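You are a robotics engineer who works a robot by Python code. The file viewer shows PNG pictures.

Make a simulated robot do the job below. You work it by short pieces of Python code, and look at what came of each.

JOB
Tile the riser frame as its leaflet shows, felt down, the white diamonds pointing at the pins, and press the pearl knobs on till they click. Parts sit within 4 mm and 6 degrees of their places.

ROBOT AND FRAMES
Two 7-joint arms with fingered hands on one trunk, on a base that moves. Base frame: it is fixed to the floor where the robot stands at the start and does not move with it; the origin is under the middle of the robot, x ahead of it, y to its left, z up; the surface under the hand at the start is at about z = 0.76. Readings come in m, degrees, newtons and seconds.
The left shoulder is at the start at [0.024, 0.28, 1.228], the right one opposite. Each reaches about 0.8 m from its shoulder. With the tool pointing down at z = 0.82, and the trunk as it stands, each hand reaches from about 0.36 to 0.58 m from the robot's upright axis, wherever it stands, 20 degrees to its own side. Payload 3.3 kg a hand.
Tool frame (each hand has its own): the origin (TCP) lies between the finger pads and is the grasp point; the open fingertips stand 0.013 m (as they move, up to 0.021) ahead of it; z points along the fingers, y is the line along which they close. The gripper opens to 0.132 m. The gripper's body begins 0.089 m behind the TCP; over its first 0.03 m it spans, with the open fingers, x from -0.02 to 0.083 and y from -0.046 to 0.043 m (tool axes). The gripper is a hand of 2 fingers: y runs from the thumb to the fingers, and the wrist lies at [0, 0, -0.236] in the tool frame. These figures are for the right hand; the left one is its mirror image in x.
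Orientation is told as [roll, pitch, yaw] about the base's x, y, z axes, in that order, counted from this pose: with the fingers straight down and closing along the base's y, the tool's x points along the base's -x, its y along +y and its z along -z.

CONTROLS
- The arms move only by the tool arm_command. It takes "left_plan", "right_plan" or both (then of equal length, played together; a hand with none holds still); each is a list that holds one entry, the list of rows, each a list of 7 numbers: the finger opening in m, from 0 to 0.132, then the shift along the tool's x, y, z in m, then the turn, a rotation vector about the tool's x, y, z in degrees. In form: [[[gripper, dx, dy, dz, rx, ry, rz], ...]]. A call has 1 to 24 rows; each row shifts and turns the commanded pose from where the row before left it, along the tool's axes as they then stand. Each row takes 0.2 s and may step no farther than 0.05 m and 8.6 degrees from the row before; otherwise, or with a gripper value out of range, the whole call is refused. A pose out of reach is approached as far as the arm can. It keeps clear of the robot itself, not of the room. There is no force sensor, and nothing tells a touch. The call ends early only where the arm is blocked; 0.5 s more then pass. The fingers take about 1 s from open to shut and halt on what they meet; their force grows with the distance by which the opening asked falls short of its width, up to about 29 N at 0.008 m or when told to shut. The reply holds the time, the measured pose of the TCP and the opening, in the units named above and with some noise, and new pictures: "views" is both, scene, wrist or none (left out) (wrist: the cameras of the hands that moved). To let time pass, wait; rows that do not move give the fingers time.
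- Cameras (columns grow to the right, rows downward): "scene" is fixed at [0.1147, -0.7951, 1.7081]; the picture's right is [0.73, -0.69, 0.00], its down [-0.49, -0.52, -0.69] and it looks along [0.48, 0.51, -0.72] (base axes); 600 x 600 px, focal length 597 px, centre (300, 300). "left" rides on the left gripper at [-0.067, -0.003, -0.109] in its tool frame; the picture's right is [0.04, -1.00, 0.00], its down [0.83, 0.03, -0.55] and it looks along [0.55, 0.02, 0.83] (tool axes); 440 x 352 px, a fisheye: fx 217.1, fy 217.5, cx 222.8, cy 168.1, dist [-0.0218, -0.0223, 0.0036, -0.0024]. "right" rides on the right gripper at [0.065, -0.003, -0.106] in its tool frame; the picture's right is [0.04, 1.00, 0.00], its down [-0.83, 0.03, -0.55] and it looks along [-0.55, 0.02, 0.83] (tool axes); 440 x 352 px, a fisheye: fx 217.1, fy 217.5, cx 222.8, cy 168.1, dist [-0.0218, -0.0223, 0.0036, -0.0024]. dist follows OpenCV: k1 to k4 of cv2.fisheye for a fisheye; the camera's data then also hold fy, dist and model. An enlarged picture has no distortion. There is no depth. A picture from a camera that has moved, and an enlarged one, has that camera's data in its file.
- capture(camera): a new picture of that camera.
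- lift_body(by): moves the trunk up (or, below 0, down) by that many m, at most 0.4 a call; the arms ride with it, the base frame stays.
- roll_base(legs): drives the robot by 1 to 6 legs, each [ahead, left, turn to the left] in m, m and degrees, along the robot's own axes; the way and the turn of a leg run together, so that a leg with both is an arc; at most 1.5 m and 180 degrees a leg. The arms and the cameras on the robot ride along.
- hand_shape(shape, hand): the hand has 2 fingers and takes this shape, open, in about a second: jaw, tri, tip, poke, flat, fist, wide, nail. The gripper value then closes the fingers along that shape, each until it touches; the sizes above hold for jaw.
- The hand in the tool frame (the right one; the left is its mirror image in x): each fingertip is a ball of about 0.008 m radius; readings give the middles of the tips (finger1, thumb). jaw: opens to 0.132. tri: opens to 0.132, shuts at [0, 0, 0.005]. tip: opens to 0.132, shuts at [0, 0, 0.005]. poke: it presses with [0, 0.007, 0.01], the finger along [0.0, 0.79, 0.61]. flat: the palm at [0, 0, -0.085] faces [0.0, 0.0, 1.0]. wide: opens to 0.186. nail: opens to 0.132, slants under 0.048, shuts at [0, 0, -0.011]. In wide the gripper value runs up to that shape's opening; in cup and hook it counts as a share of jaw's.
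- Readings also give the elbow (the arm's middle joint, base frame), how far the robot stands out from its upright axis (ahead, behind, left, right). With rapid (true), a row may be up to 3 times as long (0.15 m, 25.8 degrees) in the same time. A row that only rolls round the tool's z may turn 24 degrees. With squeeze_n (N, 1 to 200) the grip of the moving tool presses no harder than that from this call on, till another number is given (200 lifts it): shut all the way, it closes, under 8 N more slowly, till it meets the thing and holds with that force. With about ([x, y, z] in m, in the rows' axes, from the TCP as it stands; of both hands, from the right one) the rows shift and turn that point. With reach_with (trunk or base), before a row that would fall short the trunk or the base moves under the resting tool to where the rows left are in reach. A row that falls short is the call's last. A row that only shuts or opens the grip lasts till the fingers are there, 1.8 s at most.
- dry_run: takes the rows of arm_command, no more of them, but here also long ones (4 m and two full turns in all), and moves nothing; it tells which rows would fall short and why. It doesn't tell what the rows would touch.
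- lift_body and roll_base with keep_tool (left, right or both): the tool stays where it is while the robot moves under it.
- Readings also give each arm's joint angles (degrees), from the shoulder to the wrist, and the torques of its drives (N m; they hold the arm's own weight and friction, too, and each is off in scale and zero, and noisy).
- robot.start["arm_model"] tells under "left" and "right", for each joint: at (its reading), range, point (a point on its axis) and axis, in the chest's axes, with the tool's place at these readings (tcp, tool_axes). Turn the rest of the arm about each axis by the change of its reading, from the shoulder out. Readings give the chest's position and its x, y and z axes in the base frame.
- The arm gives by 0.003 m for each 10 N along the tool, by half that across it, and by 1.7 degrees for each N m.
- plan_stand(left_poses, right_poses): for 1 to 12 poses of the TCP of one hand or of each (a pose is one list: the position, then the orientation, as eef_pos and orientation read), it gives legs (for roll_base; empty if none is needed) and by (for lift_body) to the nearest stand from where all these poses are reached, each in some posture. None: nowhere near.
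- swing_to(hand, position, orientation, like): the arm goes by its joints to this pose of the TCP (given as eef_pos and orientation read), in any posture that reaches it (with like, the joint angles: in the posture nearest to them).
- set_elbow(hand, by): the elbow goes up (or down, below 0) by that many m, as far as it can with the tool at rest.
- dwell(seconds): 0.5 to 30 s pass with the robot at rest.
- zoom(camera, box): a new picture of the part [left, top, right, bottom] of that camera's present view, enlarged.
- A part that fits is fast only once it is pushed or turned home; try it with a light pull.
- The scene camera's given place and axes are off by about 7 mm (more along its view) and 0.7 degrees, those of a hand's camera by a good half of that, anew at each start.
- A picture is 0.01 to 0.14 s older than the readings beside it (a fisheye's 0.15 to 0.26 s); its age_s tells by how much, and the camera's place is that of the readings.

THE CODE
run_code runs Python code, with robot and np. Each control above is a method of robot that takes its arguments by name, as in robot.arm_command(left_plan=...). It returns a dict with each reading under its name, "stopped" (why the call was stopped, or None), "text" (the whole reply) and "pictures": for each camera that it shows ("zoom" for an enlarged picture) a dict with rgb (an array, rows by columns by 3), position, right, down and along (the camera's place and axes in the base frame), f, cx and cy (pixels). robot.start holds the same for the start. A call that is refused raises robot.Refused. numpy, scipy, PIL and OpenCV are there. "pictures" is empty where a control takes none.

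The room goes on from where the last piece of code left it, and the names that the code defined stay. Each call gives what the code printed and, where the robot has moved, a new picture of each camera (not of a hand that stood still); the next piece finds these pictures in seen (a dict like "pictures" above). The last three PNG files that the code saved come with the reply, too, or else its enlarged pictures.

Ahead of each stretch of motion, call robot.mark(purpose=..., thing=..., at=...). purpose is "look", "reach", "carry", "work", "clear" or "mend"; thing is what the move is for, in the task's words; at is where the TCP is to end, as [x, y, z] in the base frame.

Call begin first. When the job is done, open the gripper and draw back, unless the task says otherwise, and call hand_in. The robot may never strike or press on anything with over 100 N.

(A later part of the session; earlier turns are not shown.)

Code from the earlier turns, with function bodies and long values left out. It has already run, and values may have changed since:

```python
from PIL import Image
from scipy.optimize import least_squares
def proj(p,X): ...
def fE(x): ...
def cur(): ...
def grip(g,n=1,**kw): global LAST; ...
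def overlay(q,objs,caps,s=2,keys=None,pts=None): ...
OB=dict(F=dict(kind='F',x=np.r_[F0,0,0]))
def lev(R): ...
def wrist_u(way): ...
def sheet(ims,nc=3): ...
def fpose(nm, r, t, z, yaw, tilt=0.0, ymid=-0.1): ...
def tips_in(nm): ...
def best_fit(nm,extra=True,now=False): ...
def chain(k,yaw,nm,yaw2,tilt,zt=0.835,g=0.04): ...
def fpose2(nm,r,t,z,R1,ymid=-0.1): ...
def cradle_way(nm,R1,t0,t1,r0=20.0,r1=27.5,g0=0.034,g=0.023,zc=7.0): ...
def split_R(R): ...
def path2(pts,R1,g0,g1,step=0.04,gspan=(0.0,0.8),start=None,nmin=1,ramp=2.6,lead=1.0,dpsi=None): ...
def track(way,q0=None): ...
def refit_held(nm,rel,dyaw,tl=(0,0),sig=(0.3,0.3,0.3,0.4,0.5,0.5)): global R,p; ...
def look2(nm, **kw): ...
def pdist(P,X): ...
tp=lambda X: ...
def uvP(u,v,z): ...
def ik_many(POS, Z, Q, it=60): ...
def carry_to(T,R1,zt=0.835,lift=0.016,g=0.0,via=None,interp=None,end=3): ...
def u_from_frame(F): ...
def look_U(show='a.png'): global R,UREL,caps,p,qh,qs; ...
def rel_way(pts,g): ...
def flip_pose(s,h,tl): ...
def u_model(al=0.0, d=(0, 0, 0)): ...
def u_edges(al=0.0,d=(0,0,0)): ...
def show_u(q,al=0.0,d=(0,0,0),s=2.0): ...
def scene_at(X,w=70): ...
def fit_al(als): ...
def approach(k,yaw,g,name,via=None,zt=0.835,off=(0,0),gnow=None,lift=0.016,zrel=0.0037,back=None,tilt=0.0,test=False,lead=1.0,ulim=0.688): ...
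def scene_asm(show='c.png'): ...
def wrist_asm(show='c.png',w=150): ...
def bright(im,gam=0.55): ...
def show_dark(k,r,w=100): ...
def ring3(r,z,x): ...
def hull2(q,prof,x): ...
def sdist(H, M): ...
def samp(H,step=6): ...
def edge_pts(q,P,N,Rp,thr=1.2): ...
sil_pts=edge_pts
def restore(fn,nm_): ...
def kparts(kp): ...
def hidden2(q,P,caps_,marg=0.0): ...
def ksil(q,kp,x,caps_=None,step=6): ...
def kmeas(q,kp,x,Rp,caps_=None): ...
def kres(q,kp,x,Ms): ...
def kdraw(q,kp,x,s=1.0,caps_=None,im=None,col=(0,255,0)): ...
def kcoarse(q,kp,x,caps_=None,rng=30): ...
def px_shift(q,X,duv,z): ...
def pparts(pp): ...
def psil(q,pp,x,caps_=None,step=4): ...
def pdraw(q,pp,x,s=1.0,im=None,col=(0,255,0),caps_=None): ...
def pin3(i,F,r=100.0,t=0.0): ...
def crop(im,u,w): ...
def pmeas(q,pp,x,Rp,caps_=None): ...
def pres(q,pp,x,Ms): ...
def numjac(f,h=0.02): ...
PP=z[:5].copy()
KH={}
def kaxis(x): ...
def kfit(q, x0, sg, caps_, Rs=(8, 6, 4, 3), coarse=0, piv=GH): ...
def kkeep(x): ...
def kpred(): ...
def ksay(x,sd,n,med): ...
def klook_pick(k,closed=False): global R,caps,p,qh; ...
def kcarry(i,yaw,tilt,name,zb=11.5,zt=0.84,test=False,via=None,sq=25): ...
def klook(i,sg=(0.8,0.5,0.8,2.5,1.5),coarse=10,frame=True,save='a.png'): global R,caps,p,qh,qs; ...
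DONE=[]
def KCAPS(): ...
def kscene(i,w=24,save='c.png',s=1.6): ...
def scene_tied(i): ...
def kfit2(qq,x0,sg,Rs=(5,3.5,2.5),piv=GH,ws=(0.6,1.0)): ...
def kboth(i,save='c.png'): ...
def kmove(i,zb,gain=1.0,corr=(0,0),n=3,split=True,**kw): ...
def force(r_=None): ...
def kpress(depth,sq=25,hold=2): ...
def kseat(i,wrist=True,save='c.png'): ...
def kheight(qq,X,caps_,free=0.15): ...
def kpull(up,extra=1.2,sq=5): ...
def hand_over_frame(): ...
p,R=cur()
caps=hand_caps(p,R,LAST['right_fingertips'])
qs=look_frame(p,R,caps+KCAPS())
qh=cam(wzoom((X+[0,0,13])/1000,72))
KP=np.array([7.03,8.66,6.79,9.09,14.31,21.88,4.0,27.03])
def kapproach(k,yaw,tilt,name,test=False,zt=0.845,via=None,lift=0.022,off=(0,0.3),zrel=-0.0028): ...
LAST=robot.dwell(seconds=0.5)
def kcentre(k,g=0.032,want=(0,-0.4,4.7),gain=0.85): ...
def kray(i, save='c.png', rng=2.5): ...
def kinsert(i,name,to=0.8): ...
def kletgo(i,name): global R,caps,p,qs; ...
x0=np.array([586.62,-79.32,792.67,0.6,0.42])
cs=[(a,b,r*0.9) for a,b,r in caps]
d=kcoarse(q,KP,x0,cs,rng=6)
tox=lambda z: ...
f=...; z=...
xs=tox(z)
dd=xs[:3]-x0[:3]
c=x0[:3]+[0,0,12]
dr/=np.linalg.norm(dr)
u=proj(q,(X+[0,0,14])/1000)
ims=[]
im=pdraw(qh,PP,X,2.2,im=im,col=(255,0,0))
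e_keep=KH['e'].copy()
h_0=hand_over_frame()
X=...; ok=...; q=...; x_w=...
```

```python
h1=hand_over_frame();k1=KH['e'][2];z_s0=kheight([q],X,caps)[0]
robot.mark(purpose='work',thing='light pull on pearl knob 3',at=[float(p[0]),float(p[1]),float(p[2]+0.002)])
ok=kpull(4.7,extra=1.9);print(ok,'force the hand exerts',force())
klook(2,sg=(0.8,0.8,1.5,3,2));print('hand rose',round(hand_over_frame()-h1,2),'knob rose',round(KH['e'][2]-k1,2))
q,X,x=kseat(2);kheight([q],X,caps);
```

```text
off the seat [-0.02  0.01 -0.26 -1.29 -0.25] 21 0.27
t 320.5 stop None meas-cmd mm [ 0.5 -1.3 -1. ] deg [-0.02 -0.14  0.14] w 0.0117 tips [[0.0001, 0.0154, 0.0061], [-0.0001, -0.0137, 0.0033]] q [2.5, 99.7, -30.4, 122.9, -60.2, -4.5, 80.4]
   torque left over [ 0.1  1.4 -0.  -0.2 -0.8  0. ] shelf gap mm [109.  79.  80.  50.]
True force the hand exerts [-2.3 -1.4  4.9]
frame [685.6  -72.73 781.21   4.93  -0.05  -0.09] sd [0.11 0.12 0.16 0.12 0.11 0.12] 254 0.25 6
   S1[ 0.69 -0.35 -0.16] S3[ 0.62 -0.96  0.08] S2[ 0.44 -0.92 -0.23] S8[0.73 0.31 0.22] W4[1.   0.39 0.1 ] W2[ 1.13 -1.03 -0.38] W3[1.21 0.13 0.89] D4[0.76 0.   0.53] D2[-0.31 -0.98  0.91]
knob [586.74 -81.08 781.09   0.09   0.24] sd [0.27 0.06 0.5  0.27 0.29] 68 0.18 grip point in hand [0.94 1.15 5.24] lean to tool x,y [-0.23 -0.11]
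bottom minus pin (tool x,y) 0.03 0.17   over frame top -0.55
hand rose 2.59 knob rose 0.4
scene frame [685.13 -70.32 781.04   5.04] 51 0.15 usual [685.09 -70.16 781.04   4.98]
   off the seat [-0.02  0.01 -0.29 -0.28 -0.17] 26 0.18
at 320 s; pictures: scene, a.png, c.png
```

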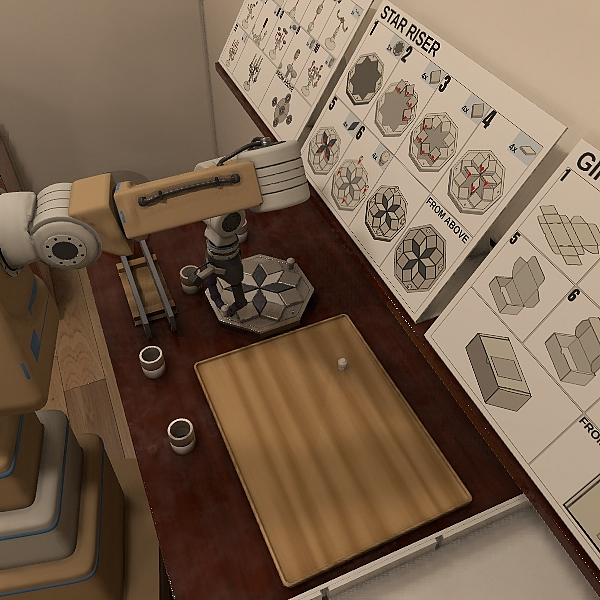

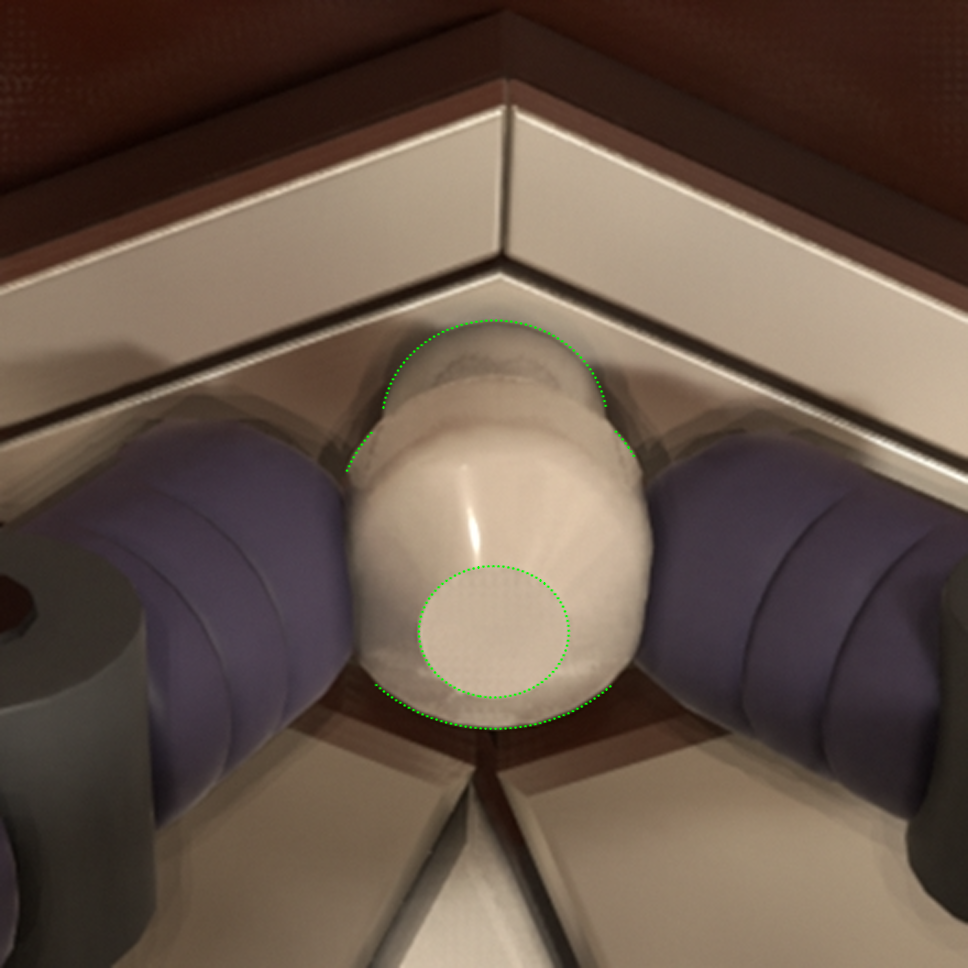

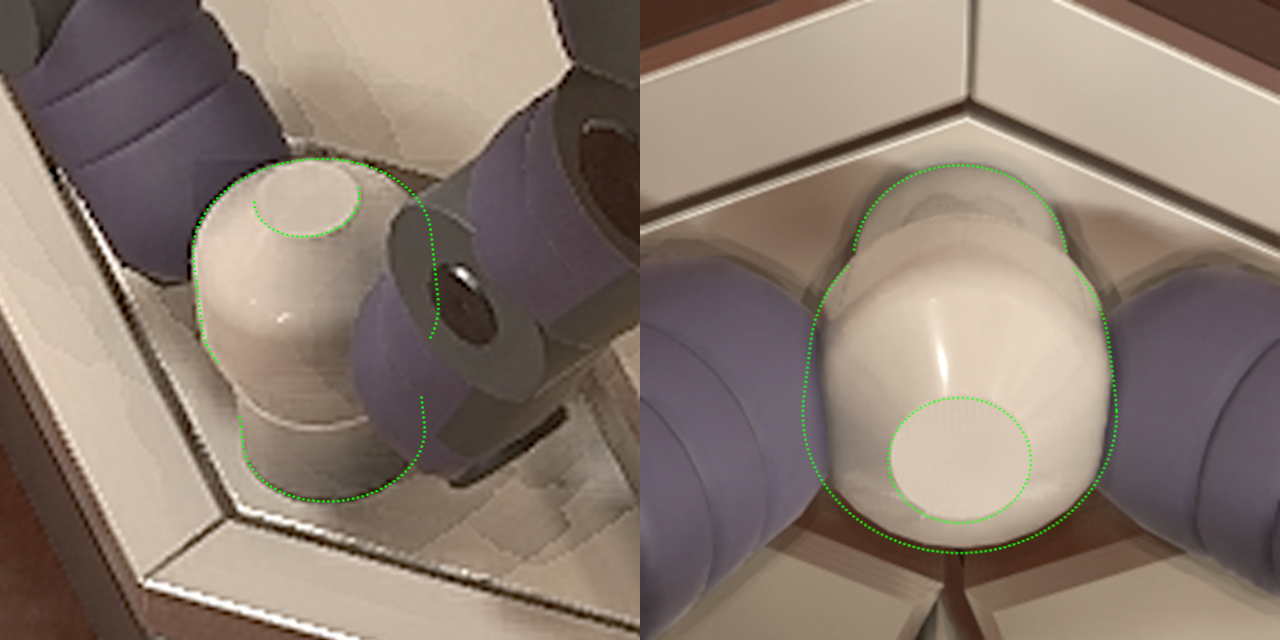

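```python
kletgo(2,'pearl knob 3')
way=kapproach('K1',0,-19,'pearl knob 4',test=True,zt=0.842,off=(-1.0,0.3),zrel=-0.0026);track(way)
print(np.array([w[1] for w in way]).round(3).tolist());print(wrist_u(way).round(3))
```

```text
grip t 321.5 None w 0.033 [[-0.0003, 0.0238, 0.0049], [0.0001, -0.0247, 0.0037]]
frame [685.32 -71.28 781.55   5.06  -0.01  -0.06] sd [0.11 0.12 0.16 0.12 0.11 0.12] 381 0.27 6
   S1[ 0.77 -0.34 -0.24] S3[ 0.64 -0.99  0.08] S6[ 0.21 -0.03  0.44] W4[1.34 0.32 0.44] W2[ 1.07 -1.01 -0.28] W3[1.23 0.23 0.92] D4[ 0.77 -0.11  0.59] D2[-0.   -1.09  0.7 ] D3[-0.76  1.18 -0.07]
scene frame [685.13 -70.29 781.04   5.04] 53 0.13 usual [685.09 -70.16 781.04   4.98]
   off the seat [-0.01  0.   -0.32 -0.3  -0.02] 43 0.2
15 0.67 every row is in reach
least shelf gaps [36. 22. 56. 51.] at rows [ 7 11 12  0] end [  35.6  117.9 -115.3  104.7    2.4   -4.9   44.3] [ 55.  22.  56. 100.]
[[0.588, -0.081, 0.816], [0.588, -0.081, 0.829], [0.592, -0.095, 0.833], [0.602, -0.126, 0.838], [0.616, -0.168, 0.841], [0.63, -0.211, 0.842], [0.644, -0.253, 0.839], [0.657, -0.295, 0.832], [0.666, -0.323, 0.819], [0.67, -0.334, 0.808], [0.67, -0.334, 0.799], [0.67, -0.334, 0.792], [0.67, -0.334, 0.79], [0.67, -0.334, 0.79], [0.67, -0.334, 0.79]]
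[0.592 0.592 0.594 0.601 0.616 0.631 0.647 0.662 0.668 0.67  0.67  0.67  0.67  0.67  0.67 ]
at 322 s; pictures: scene, right, c.png
```

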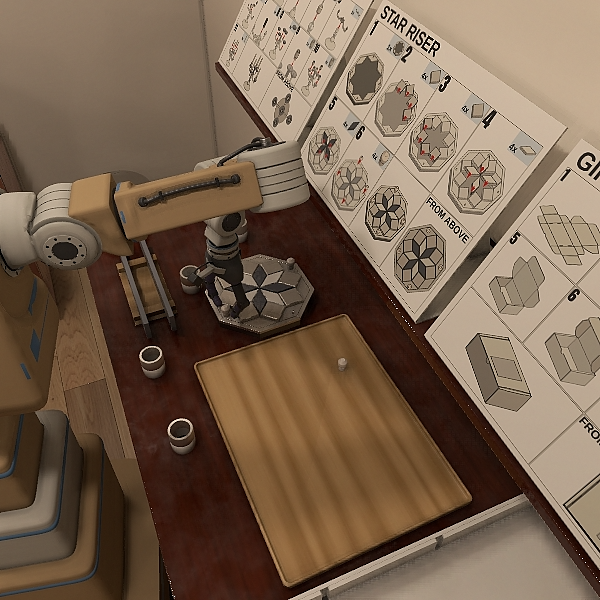

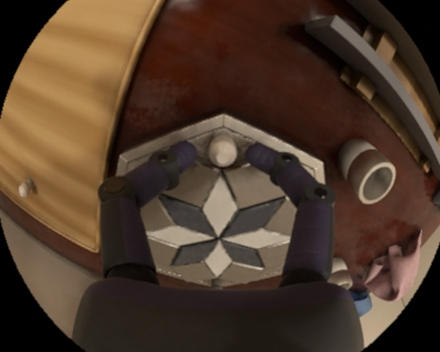

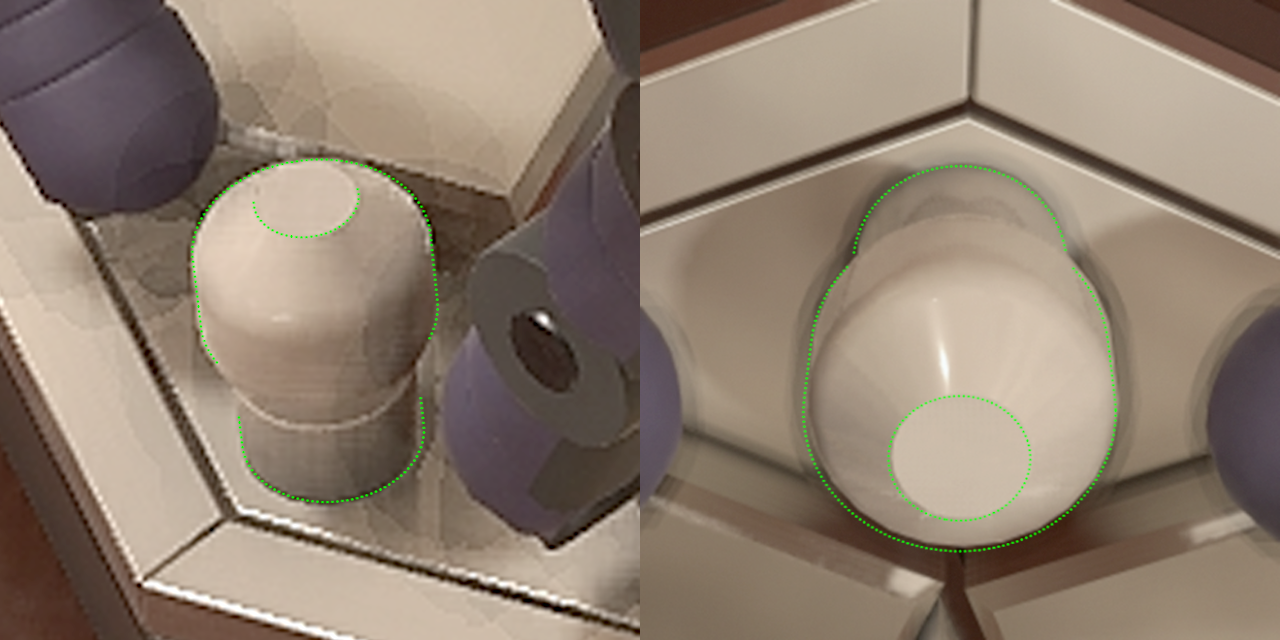

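```python
ok=kapproach('K1',0,-19,'pearl knob 4',zt=0.842,off=(0.8,0.3),zrel=-0.0028)
print(ok)
if ok: klook_pick('K1')
```

```text
t 324.6 stop None meas-cmd mm [ 0.6 -0.5 -1.2] deg [-0.2  -0.18 -0.06] w 0.0334 tips [[-0.0003, 0.0238, 0.0049], [0.0001, -0.0247, 0.0037]] q [31.2, 117.1, -114.2, 104.6, 5.6, -5.0, 45.8]
   torque left over [-0.3  0.4 -0.2  0.1 -0.2 -0. ] shelf gap mm [55. 23. 56. 97.]
True
knob [ 675.26 -334.35  764.48   -0.01   -0.01] sd [0.27 0.03 0.23 0.05 0.05] 77 0.38 grip point in hand [-1.51 -0.16  4.59] lean to tool x,y [0.01 0.01]
at 325 s; pictures: scene, right, a.png
```

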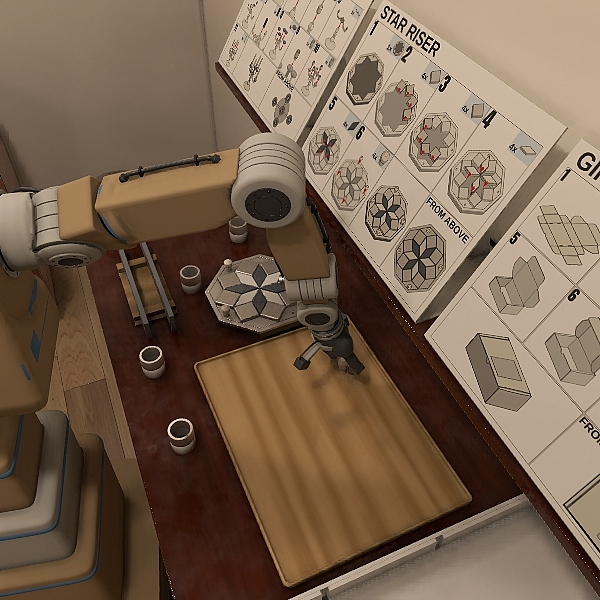

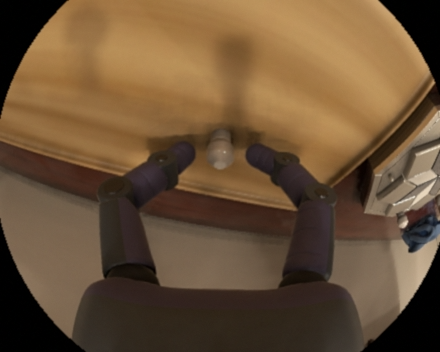

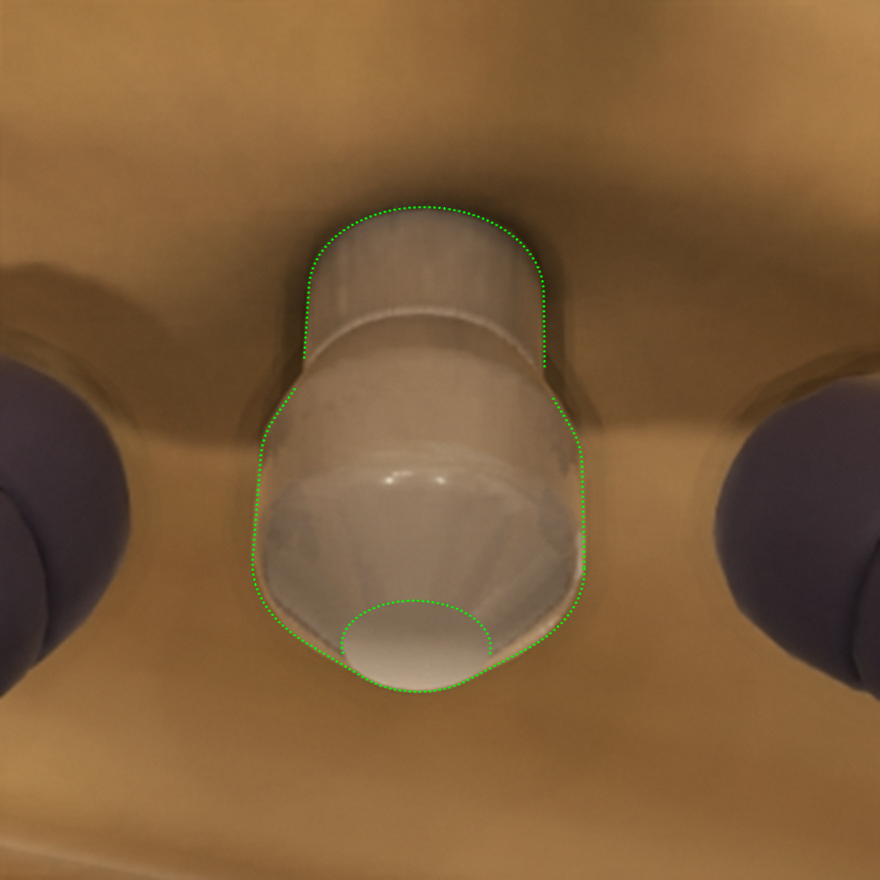

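```python
kcentre('K1',want=(-0.5,-0.3,5.3),gain=0.8)
d=KH['rel']-[-0.5,-0.3,5.2]
if (np.abs(d)<[1.1,0.9,1.2]).all():
    rel_open=KH['rel'].copy();grip(0.0,squeeze_n=6);klook_pick('K1',closed=True)
    way=kcarry(3,3,-19,'pearl knob 4 to its pin',test=True,zb=12.0,zt=0.84)
```

```text
t 325.5 stop None meas-cmd mm [ 0.7  0.3 -1. ] deg [-0.19 -0.01  0.1 ] w 0.0334 tips [[-0.0003, 0.0238, 0.0049], [0.0001, -0.0247, 0.0037]] q [31.1, 117.1, -113.9, 104.6, 5.5, -5.0, 45.8]
   torque left over [-0.2  0.4 -0.2  0.2 -0.  -0. ] shelf gap mm [55. 22. 55. 97.]
knob [ 676.16 -334.38  763.98   -0.     -0.01] sd [0.25 0.04 0.22 0.05 0.05] 78 0.38 grip point in hand [-1.24 -0.93  5.43] lean to tool x,y [0.01 0.  ]
grip t 326.8 None w 0.0151 [[0.0004, 0.0138, 0.0054], [0.0004, -0.0163, 0.0038]]
knob [ 676.41 -333.91  763.83   -0.03   -0.57] sd [0.41 0.07 0.33 0.26 0.47] 53 0.16 grip point in hand [-1.23 -0.46  5.55] lean to tool x,y [0.57 0.04]
13 0.673 every row is in reach
least shelf gaps [33. 20. 56. 81.] at rows [3 0 0 9] end [ 18.3 113.7 -69.6 119.  -26.8 -17.9  63.3] [66. 40. 63. 81.]
[[0.673, -0.334, 0.798], [0.673, -0.334, 0.81], [0.674, -0.325, 0.821], [0.677, -0.298, 0.835], [0.681, -0.257, 0.84], [0.686, -0.215, 0.84], [0.69, -0.185, 0.838], [0.691, -0.171, 0.833], [0.691, -0.171, 0.825], [0.691, -0.171, 0.82], [0.691, -0.171, 0.818], [0.691, -0.171, 0.818], [0.691, -0.171, 0.818]]
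at 327 s; pictures: scene, right, a.png, b.png
```

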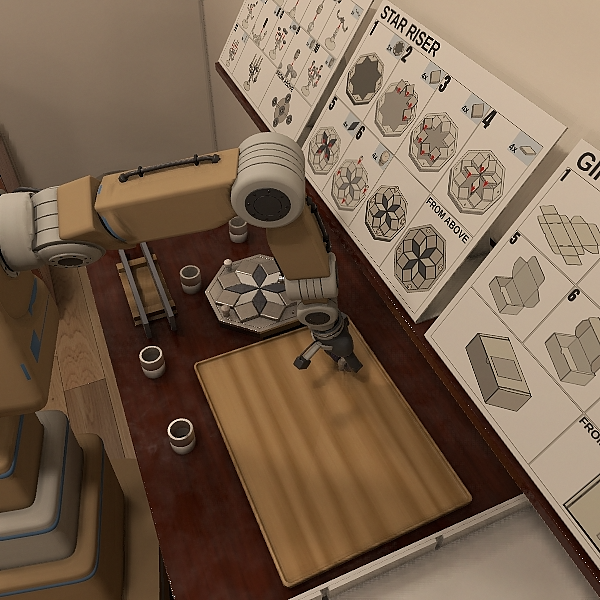

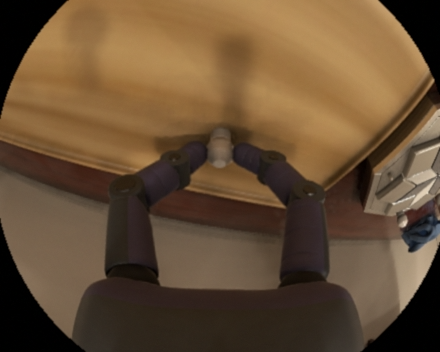

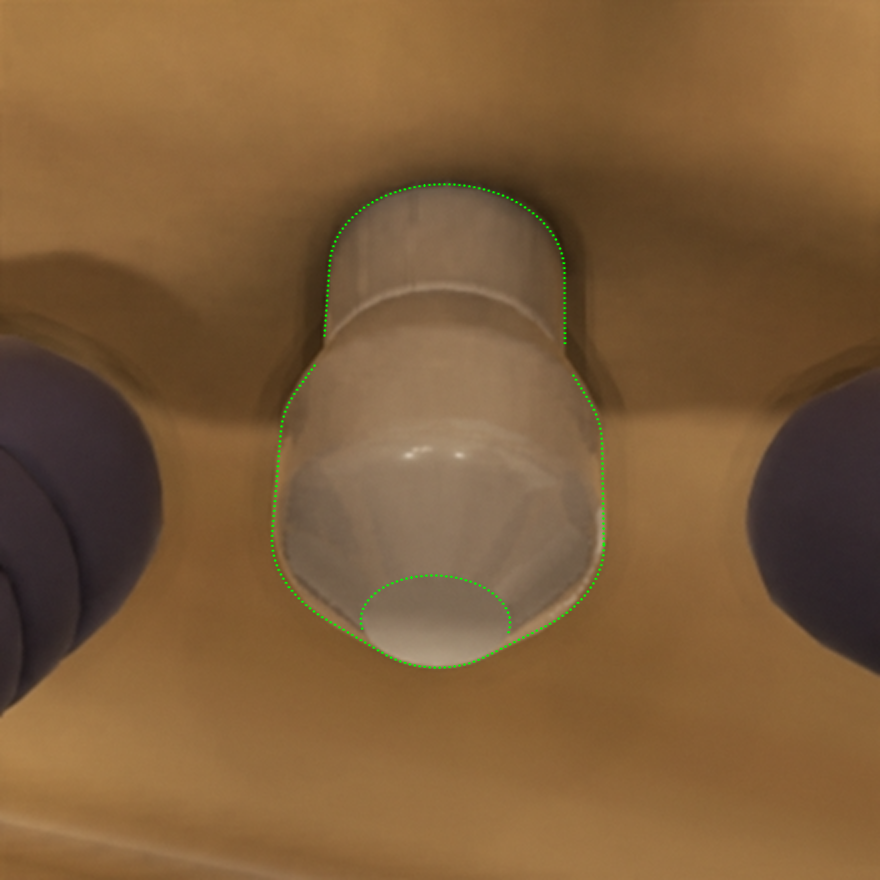

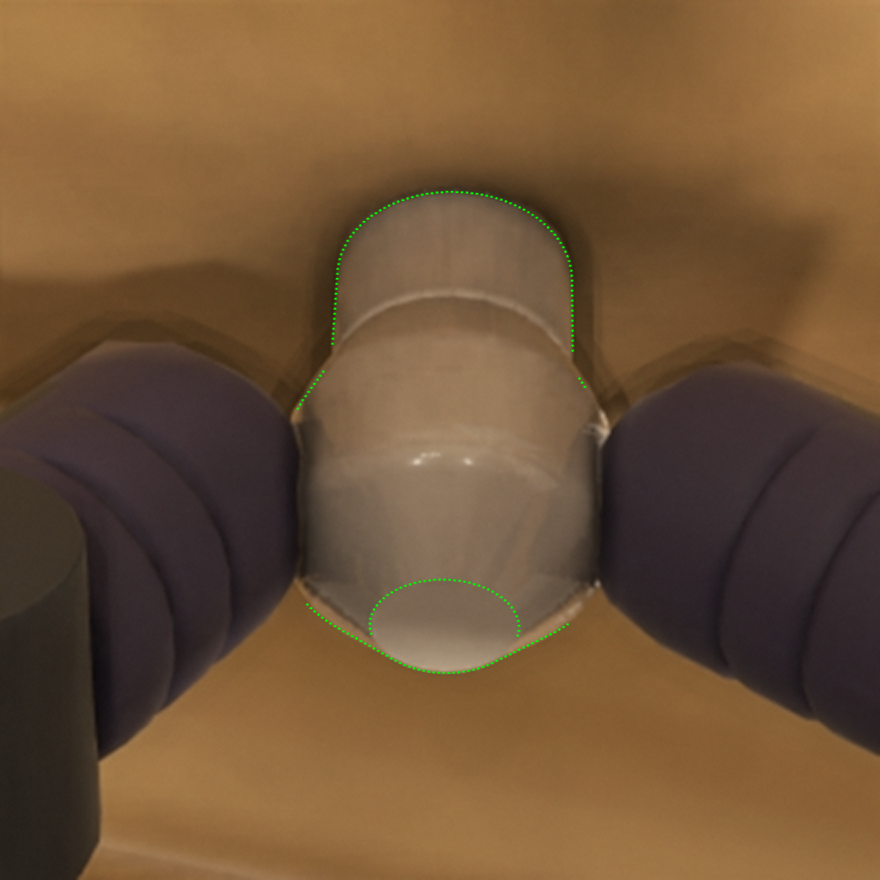

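```python
ok=kcarry(3,3,-19,'pearl knob 4 to its pin',zb=12.0,zt=0.84,sq=6)
print(ok)
if ok:
    klook(3,sg=(0.6,0.5,0.6,2.5,1.5));x_w=KH['x'].copy();kray(3,rng=3.0);Image.fromarray(sheet([overlay(q,OB,caps+KCAPS(),1.0) for q in qs[:6]])).save('b.png')
```

```text
t 329.6 stop None meas-cmd mm [-1.5 -0.8 -0.3] deg [ 0.25 -0.04  0.07] w 0.0137 tips [[-0.0008, 0.0147, 0.0049], [0.0003, -0.0146, 0.0043]] q [20.4, 114.4, -71.7, 120.0, -26.4, -18.1, 62.7]
   torque left over [ 0.1  0.7 -0.  -0.1 -0.1  0. ] shelf gap mm [68. 43. 67. 84.]
True
frame [685.03 -73.4  780.84   5.01   0.08  -0.12] sd [0.05 0.11 0.08 0.07 0.05 0.06] 998 0.27 9
   S1[ 0.26  0.54 -0.07] S3[ 1.08 -0.7  -0.  ] S2[ 0.62 -0.4  -0.23] S6[-0.24 -0.21  0.26] S4[ 0.67  0.12 -0.16] S7[0.53 0.04 0.04] S8[0.64 0.22 0.23] W4[0.66 0.49 0.09] W2[ 1.14 -1.42 -0.44] W3[1.68 0.49 0.54] W1[ 0.    0.45 -0.56] D1[ 0.24 -0.36 -0.87] D4[0.32 0.01 0.97] D2[ 0.59 -1.    0.51] D3[-0.86  0.89 -0.02]
knob [ 691.71 -171.79  792.97    0.14    0.66] sd [0.51 0.07 0.43 0.27 0.56] 59 0.25 grip point in hand [-0.7  -0.07  5.  ] lean to tool x,y [-0.65 -0.18]
bottom minus pin (tool x,y) 1.96 0.53   over frame top 11.68
scene frame [685.02 -70.15 781.04   5.01] 43 0.06 usual [685.09 -70.16 781.04   4.98]
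along the ray 2.2 (55 pts, peak 2.28 of mean 1.63): bottom minus pin (tool x,y) 0.34 0.56  over frame top 10.19 in hand [-2.31 -0.04  6.5 ]
at 330 s; pictures: scene, right, a.png, c.png, b.png
```

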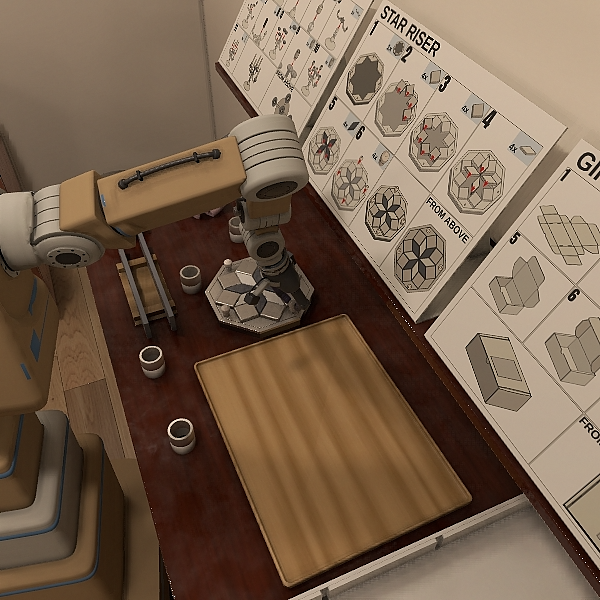

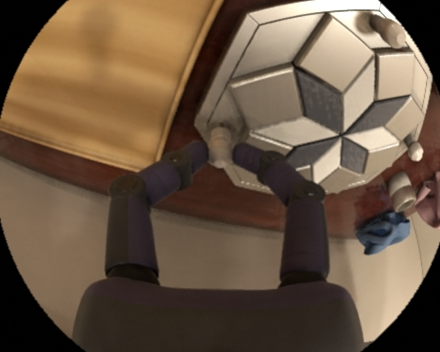

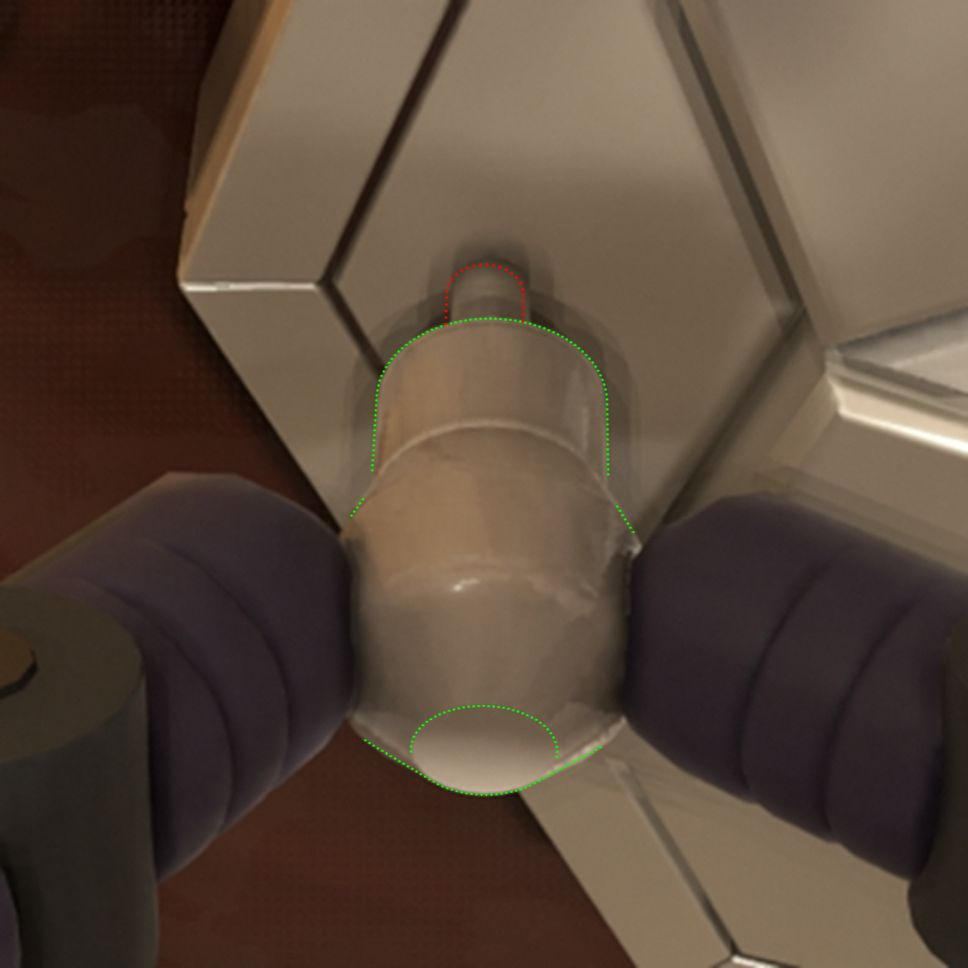

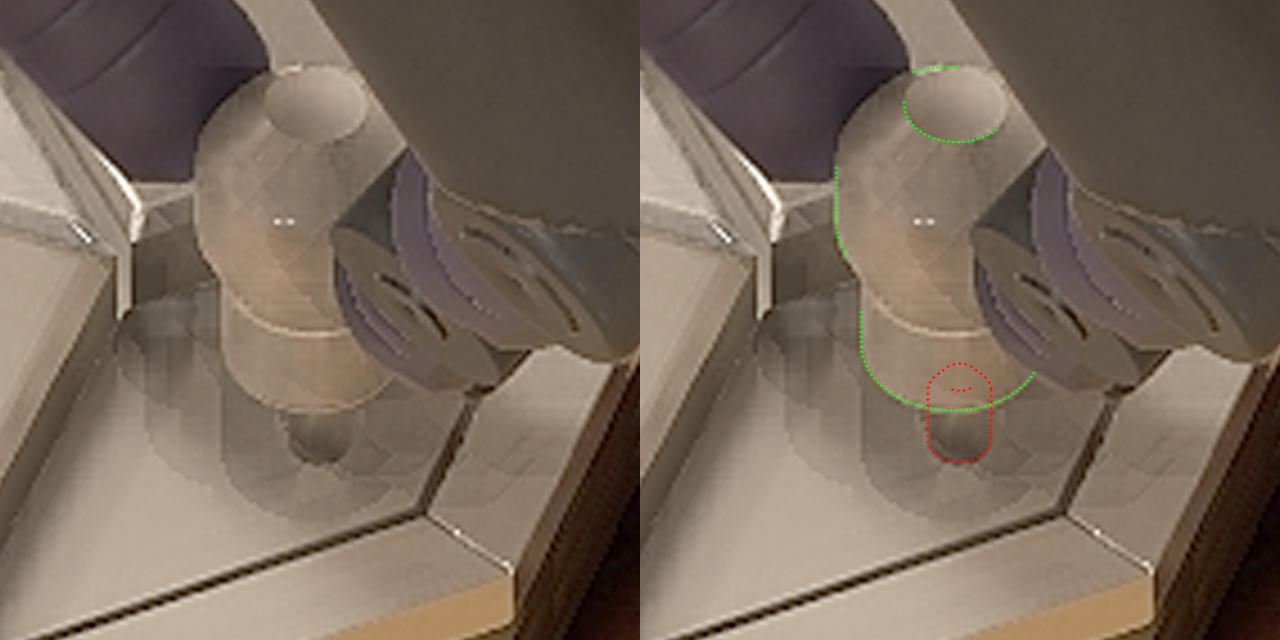

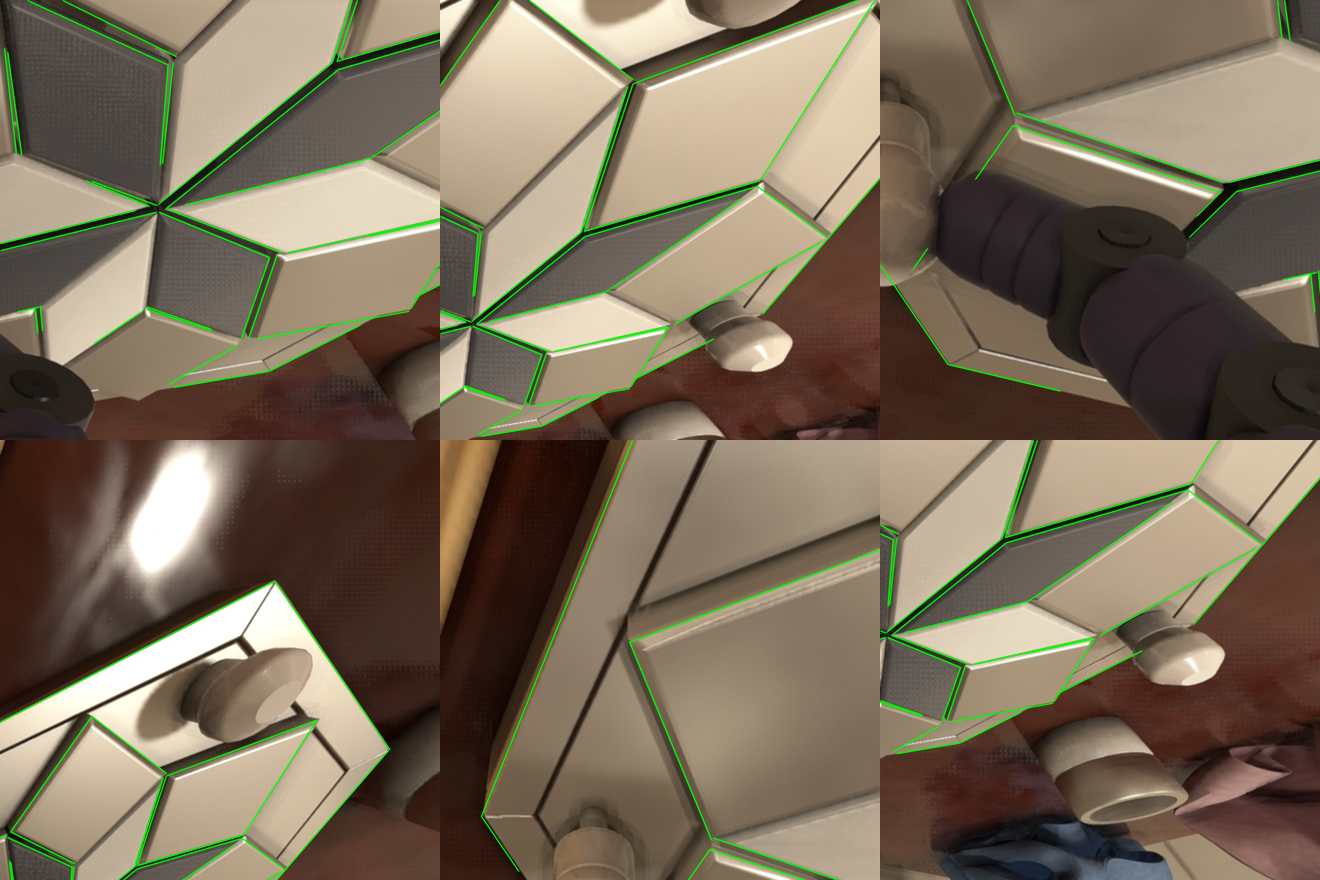

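```python
e_keep=KH['e'].copy();kkeep(x_w);KH['e']=np.r_[(lev(R)@[0.5,0.35,0])[:2]*1.4,e_keep[2]]
h_0=hand_over_frame()
ok=kinsert(3,'pearl knob 4')
klook(3,sg=(0.6,0.5,1.0,4,2));x_w=KH['x'].copy();kray(3,save='b.png',rng=3.0);print('hand sank',round(h_0-hand_over_frame(),2),'force',force())
if ok and KH['e'][2]-PP[1]<2.6 and np.abs(KH['x'][3:]).max()<4:
    kkeep(x_w);h_1=hand_over_frame();KH['pushed']=0
    ok=kpress(6.0,hold=3);print(ok,'force the hand exerts',force())
    klook(3,sg=(0.8,0.8,1.5,3,2));x_w=KH['x'].copy();print('hand sank',round(h_1-hand_over_frame(),2))
    q,X,x=kseat(3);kheight([q],X,caps)
```

```text
t 331.1 stop None meas-cmd mm [-1.1  1.6  0.1] deg [ 0.13  0.12 -0.  ] w 0.0138 tips [[-0.0008, 0.0147, 0.0049], [0.0003, -0.0146, 0.0043]] q [20.1, 112.6, -72.3, 118.9, -25.7, -19.1, 62.3]
   torque left over [0.2 0.7 0.2 0.2 0.  0.1] shelf gap mm [72. 41. 64. 79.]
frame [685.01 -72.01 781.31   4.95  -0.    -0.01] sd [0.04 0.08 0.06 0.07 0.05 0.05] 955 0.32 9
   S1[ 0.2   0.47 -0.09] S3[ 1.09 -0.53 -0.  ] S2[ 0.76 -0.28 -0.22] S6[-0.34 -0.21  0.26] S4[ 0.48  0.24 -0.14] S7[ 0.61 -0.01  0.04] S8[0.68 0.17 0.25] W4[ 0.66  0.72 -0.04] W2[ 1.33 -1.31 -0.27] W3[1.66 0.38 0.53] D1[ 0.16 -0.43 -0.91] D4[0.56 0.11 1.4 ] D2[ 0.58 -0.93  0.55] D3[-1.07  0.92 -0.09]
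knob [ 691.98 -170.21  784.14   -0.09   -0.73] sd [0.48 0.07 0.4  0.31 0.55] 51 0.4 grip point in hand [-0.3  -0.14  4.67] lean to tool x,y [0.72 0.13]
bottom minus pin (tool x,y) 1.55 0.70   over frame top 2.23
scene frame [685.02 -70.14 781.04   5.  ] 43 0.05 usual [685.09 -70.16 781.04   4.98]
along the ray 2.3 (56 pts, peak 2.08 of mean 1.58): bottom minus pin (tool x,y) -0.14 0.72  over frame top 0.67 in hand [-1.99 -0.11  6.23]
hand sank 9.64 force [-0.5  0.9  2.6]
t 332.8 stop None meas-cmd mm [-1.   0.1  1.8] deg [0.32 0.08 0.05] w 0.0138 tips [[0.0005, 0.0144, 0.006], [-0.0006, -0.0132, 0.0046]] q [20.0, 112.2, -72.9, 118.1, -24.7, -18.9, 61.7]
   torque left over [-0.8 -1.4 -1.2 -0.5 -0.2  0.1] shelf gap mm [72. 40. 63. 80.]
True force the hand exerts [ 0.9 -1.8 -7.3]
frame [685.26 -72.1  779.83   4.99   0.08   0.01] sd [0.05 0.08 0.06 0.07 0.05 0.05] 863 0.28 9
   S1[0.17 0.48 0.  ] S3[ 1.08 -0.5  -0.03] S2[ 0.8  -0.2  -0.16] S6[-0.29 -0.18  0.33] S4[ 0.27  0.01 -0.08] S7[0.6  0.05 0.03] S8[ 0.6  -0.08  0.17] W4[ 0.72  0.72 -0.01] W2[ 1.33 -1.24 -0.2 ] W3[1.64 0.46 0.61] D1[ 0.12 -0.42 -0.93] D4[0.45 0.22 0.88] D2[ 0.37 -0.82  0.44] D3[-1.03  0.95 -0.06]
knob [ 694.18 -170.71  780.06   -0.     -0.69] sd [0.4  0.07 0.33 0.28 0.45] 53 0.2 grip point in hand [-1.7   0.37  4.53] lean to tool x,y [0.69 0.04]
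bottom minus pin (tool x,y) -0.30 0.19   over frame top -0.22
hand sank 2.73
scene frame [685.02 -70.14 781.04   5.  ] 42 0.04 usual [685.09 -70.16 781.04   4.98]
   off the seat [ 0.01 -0.02 -0.63 -0.13  0.33] 16 0.31
at 333 s; pictures: scene, right, b.png, a.png, c.png
```

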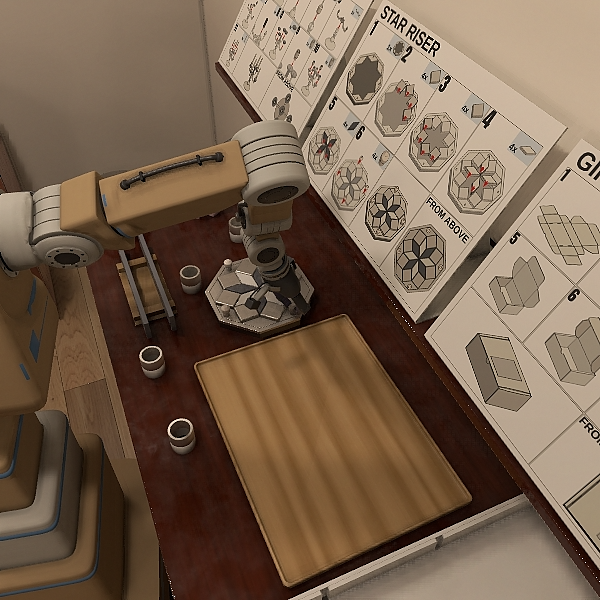

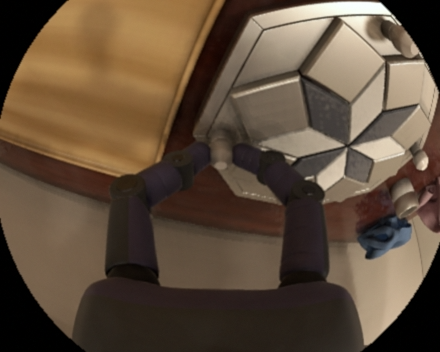

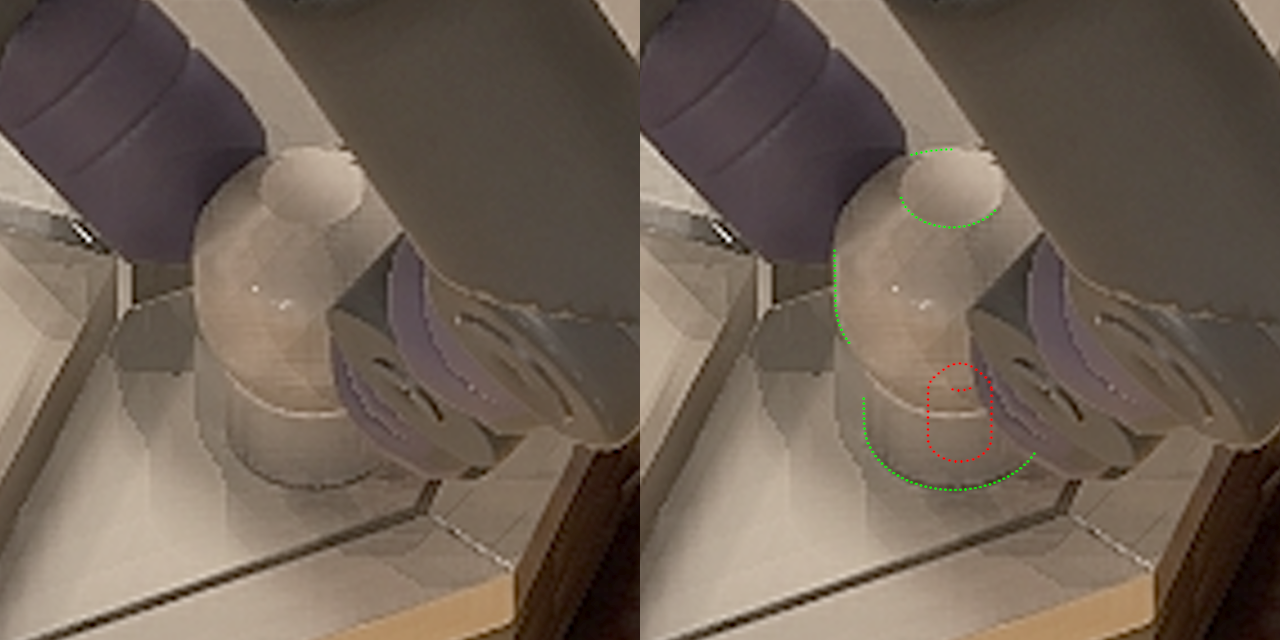

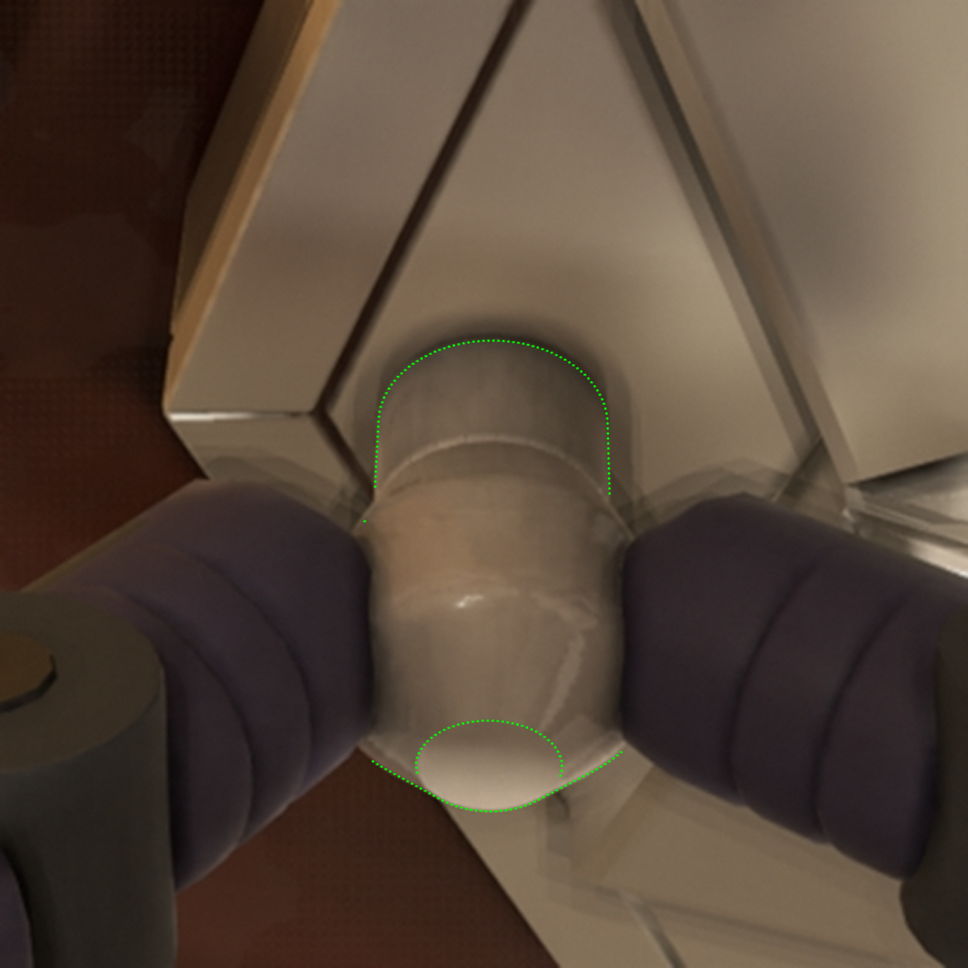

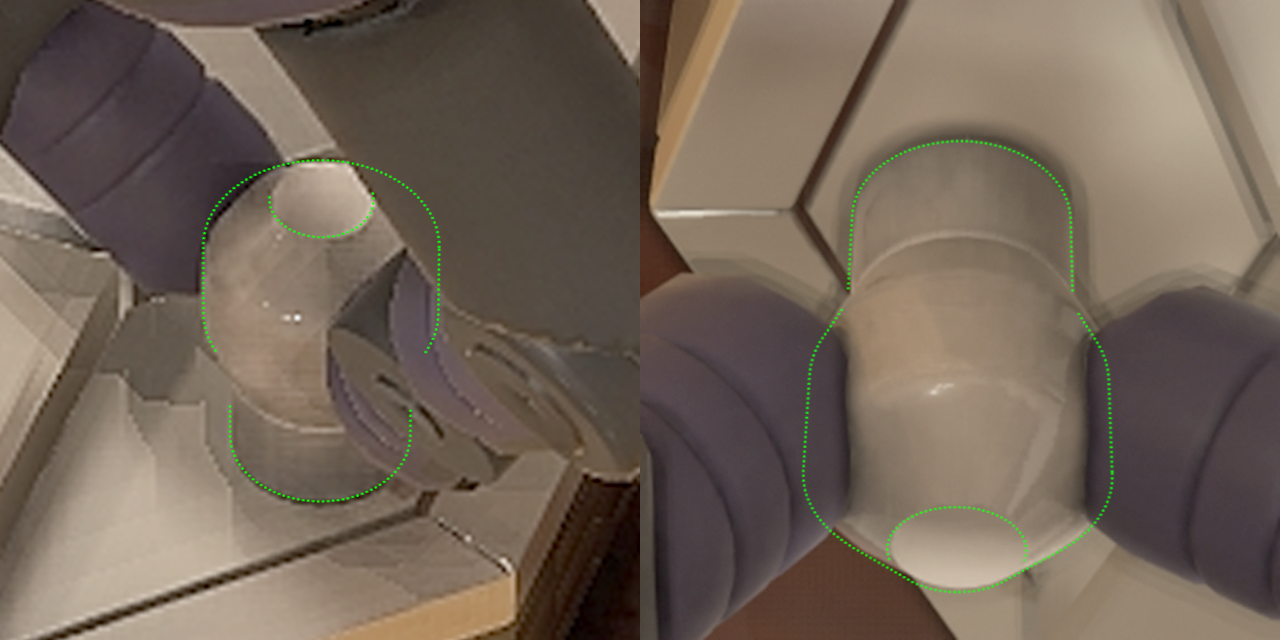

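```python
h1=hand_over_frame();k1=KH['e'][2]
robot.mark(purpose='work',thing='light pull on pearl knob 4',at=[float(p[0]),float(p[1]),float(p[2]+0.002)])
ok=kpull(4.7,extra=1.9);print(ok,'force the hand exerts',force())
klook(3,sg=(0.8,0.8,1.5,3,2));print('hand rose',round(hand_over_frame()-h1,2))
q,X,x=kseat(3);kheight([q],X,caps);
```

```text
t 334.1 stop None meas-cmd mm [ 0.1  0.2 -2.8] deg [0.18 0.12 0.1 ] w 0.0123 tips [[0.0005, 0.0144, 0.006], [0.0003, -0.0151, 0.0053]] q [20.1, 112.7, -72.5, 118.8, -25.4, -19.0, 62.1]
   torque left over [ 0.7  2.8  0.7 -0.5 -0.1 -0.6] shelf gap mm [70. 39. 62. 78.]
True force the hand exerts [-1.7 -0.2  8. ]
frame [685.43 -72.25 780.01   4.94  -0.03  -0.15] sd [0.08 0.06 0.09 0.08 0.05 0.06] 860 0.25 10
   S1[ 0.53  0.22 -0.06] S3[ 1.17 -0.31  0.01] S2[ 0.93 -0.13 -0.1 ] S6[-0.36 -0.1   0.29] S4[ 0.32  0.04 -0.07] S7[0.57 0.06 0.06] S8[0.79 0.27 0.27] W4[ 0.66  0.82 -0.02] W2[ 1.48 -1.28 -0.19] W3[1.79 0.39 0.53] D1[ 0.23 -0.41 -0.94] D4[0.53 0.32 1.1 ] D2[ 0.48 -0.88  0.36] D3[-1.08  0.85 -0.14]
knob [ 692.46 -171.17  781.56   -0.06   -0.22] sd [0.48 0.08 0.4  0.36 0.53] 54 0.32 grip point in hand [-0.3  -0.11  5.32] lean to tool x,y [0.21 0.07]
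bottom minus pin (tool x,y) 1.52 -0.02   over frame top 0.91
hand rose 2.12
scene frame [685.03 -70.13 781.04   5.01] 42 0.05 usual [685.09 -70.16 781.04   4.98]
   off the seat [ 0.02 -0.02 -0.66 -0.01  0.24] 18 0.26
at 334 s; pictures: scene, a.png, c.png
```

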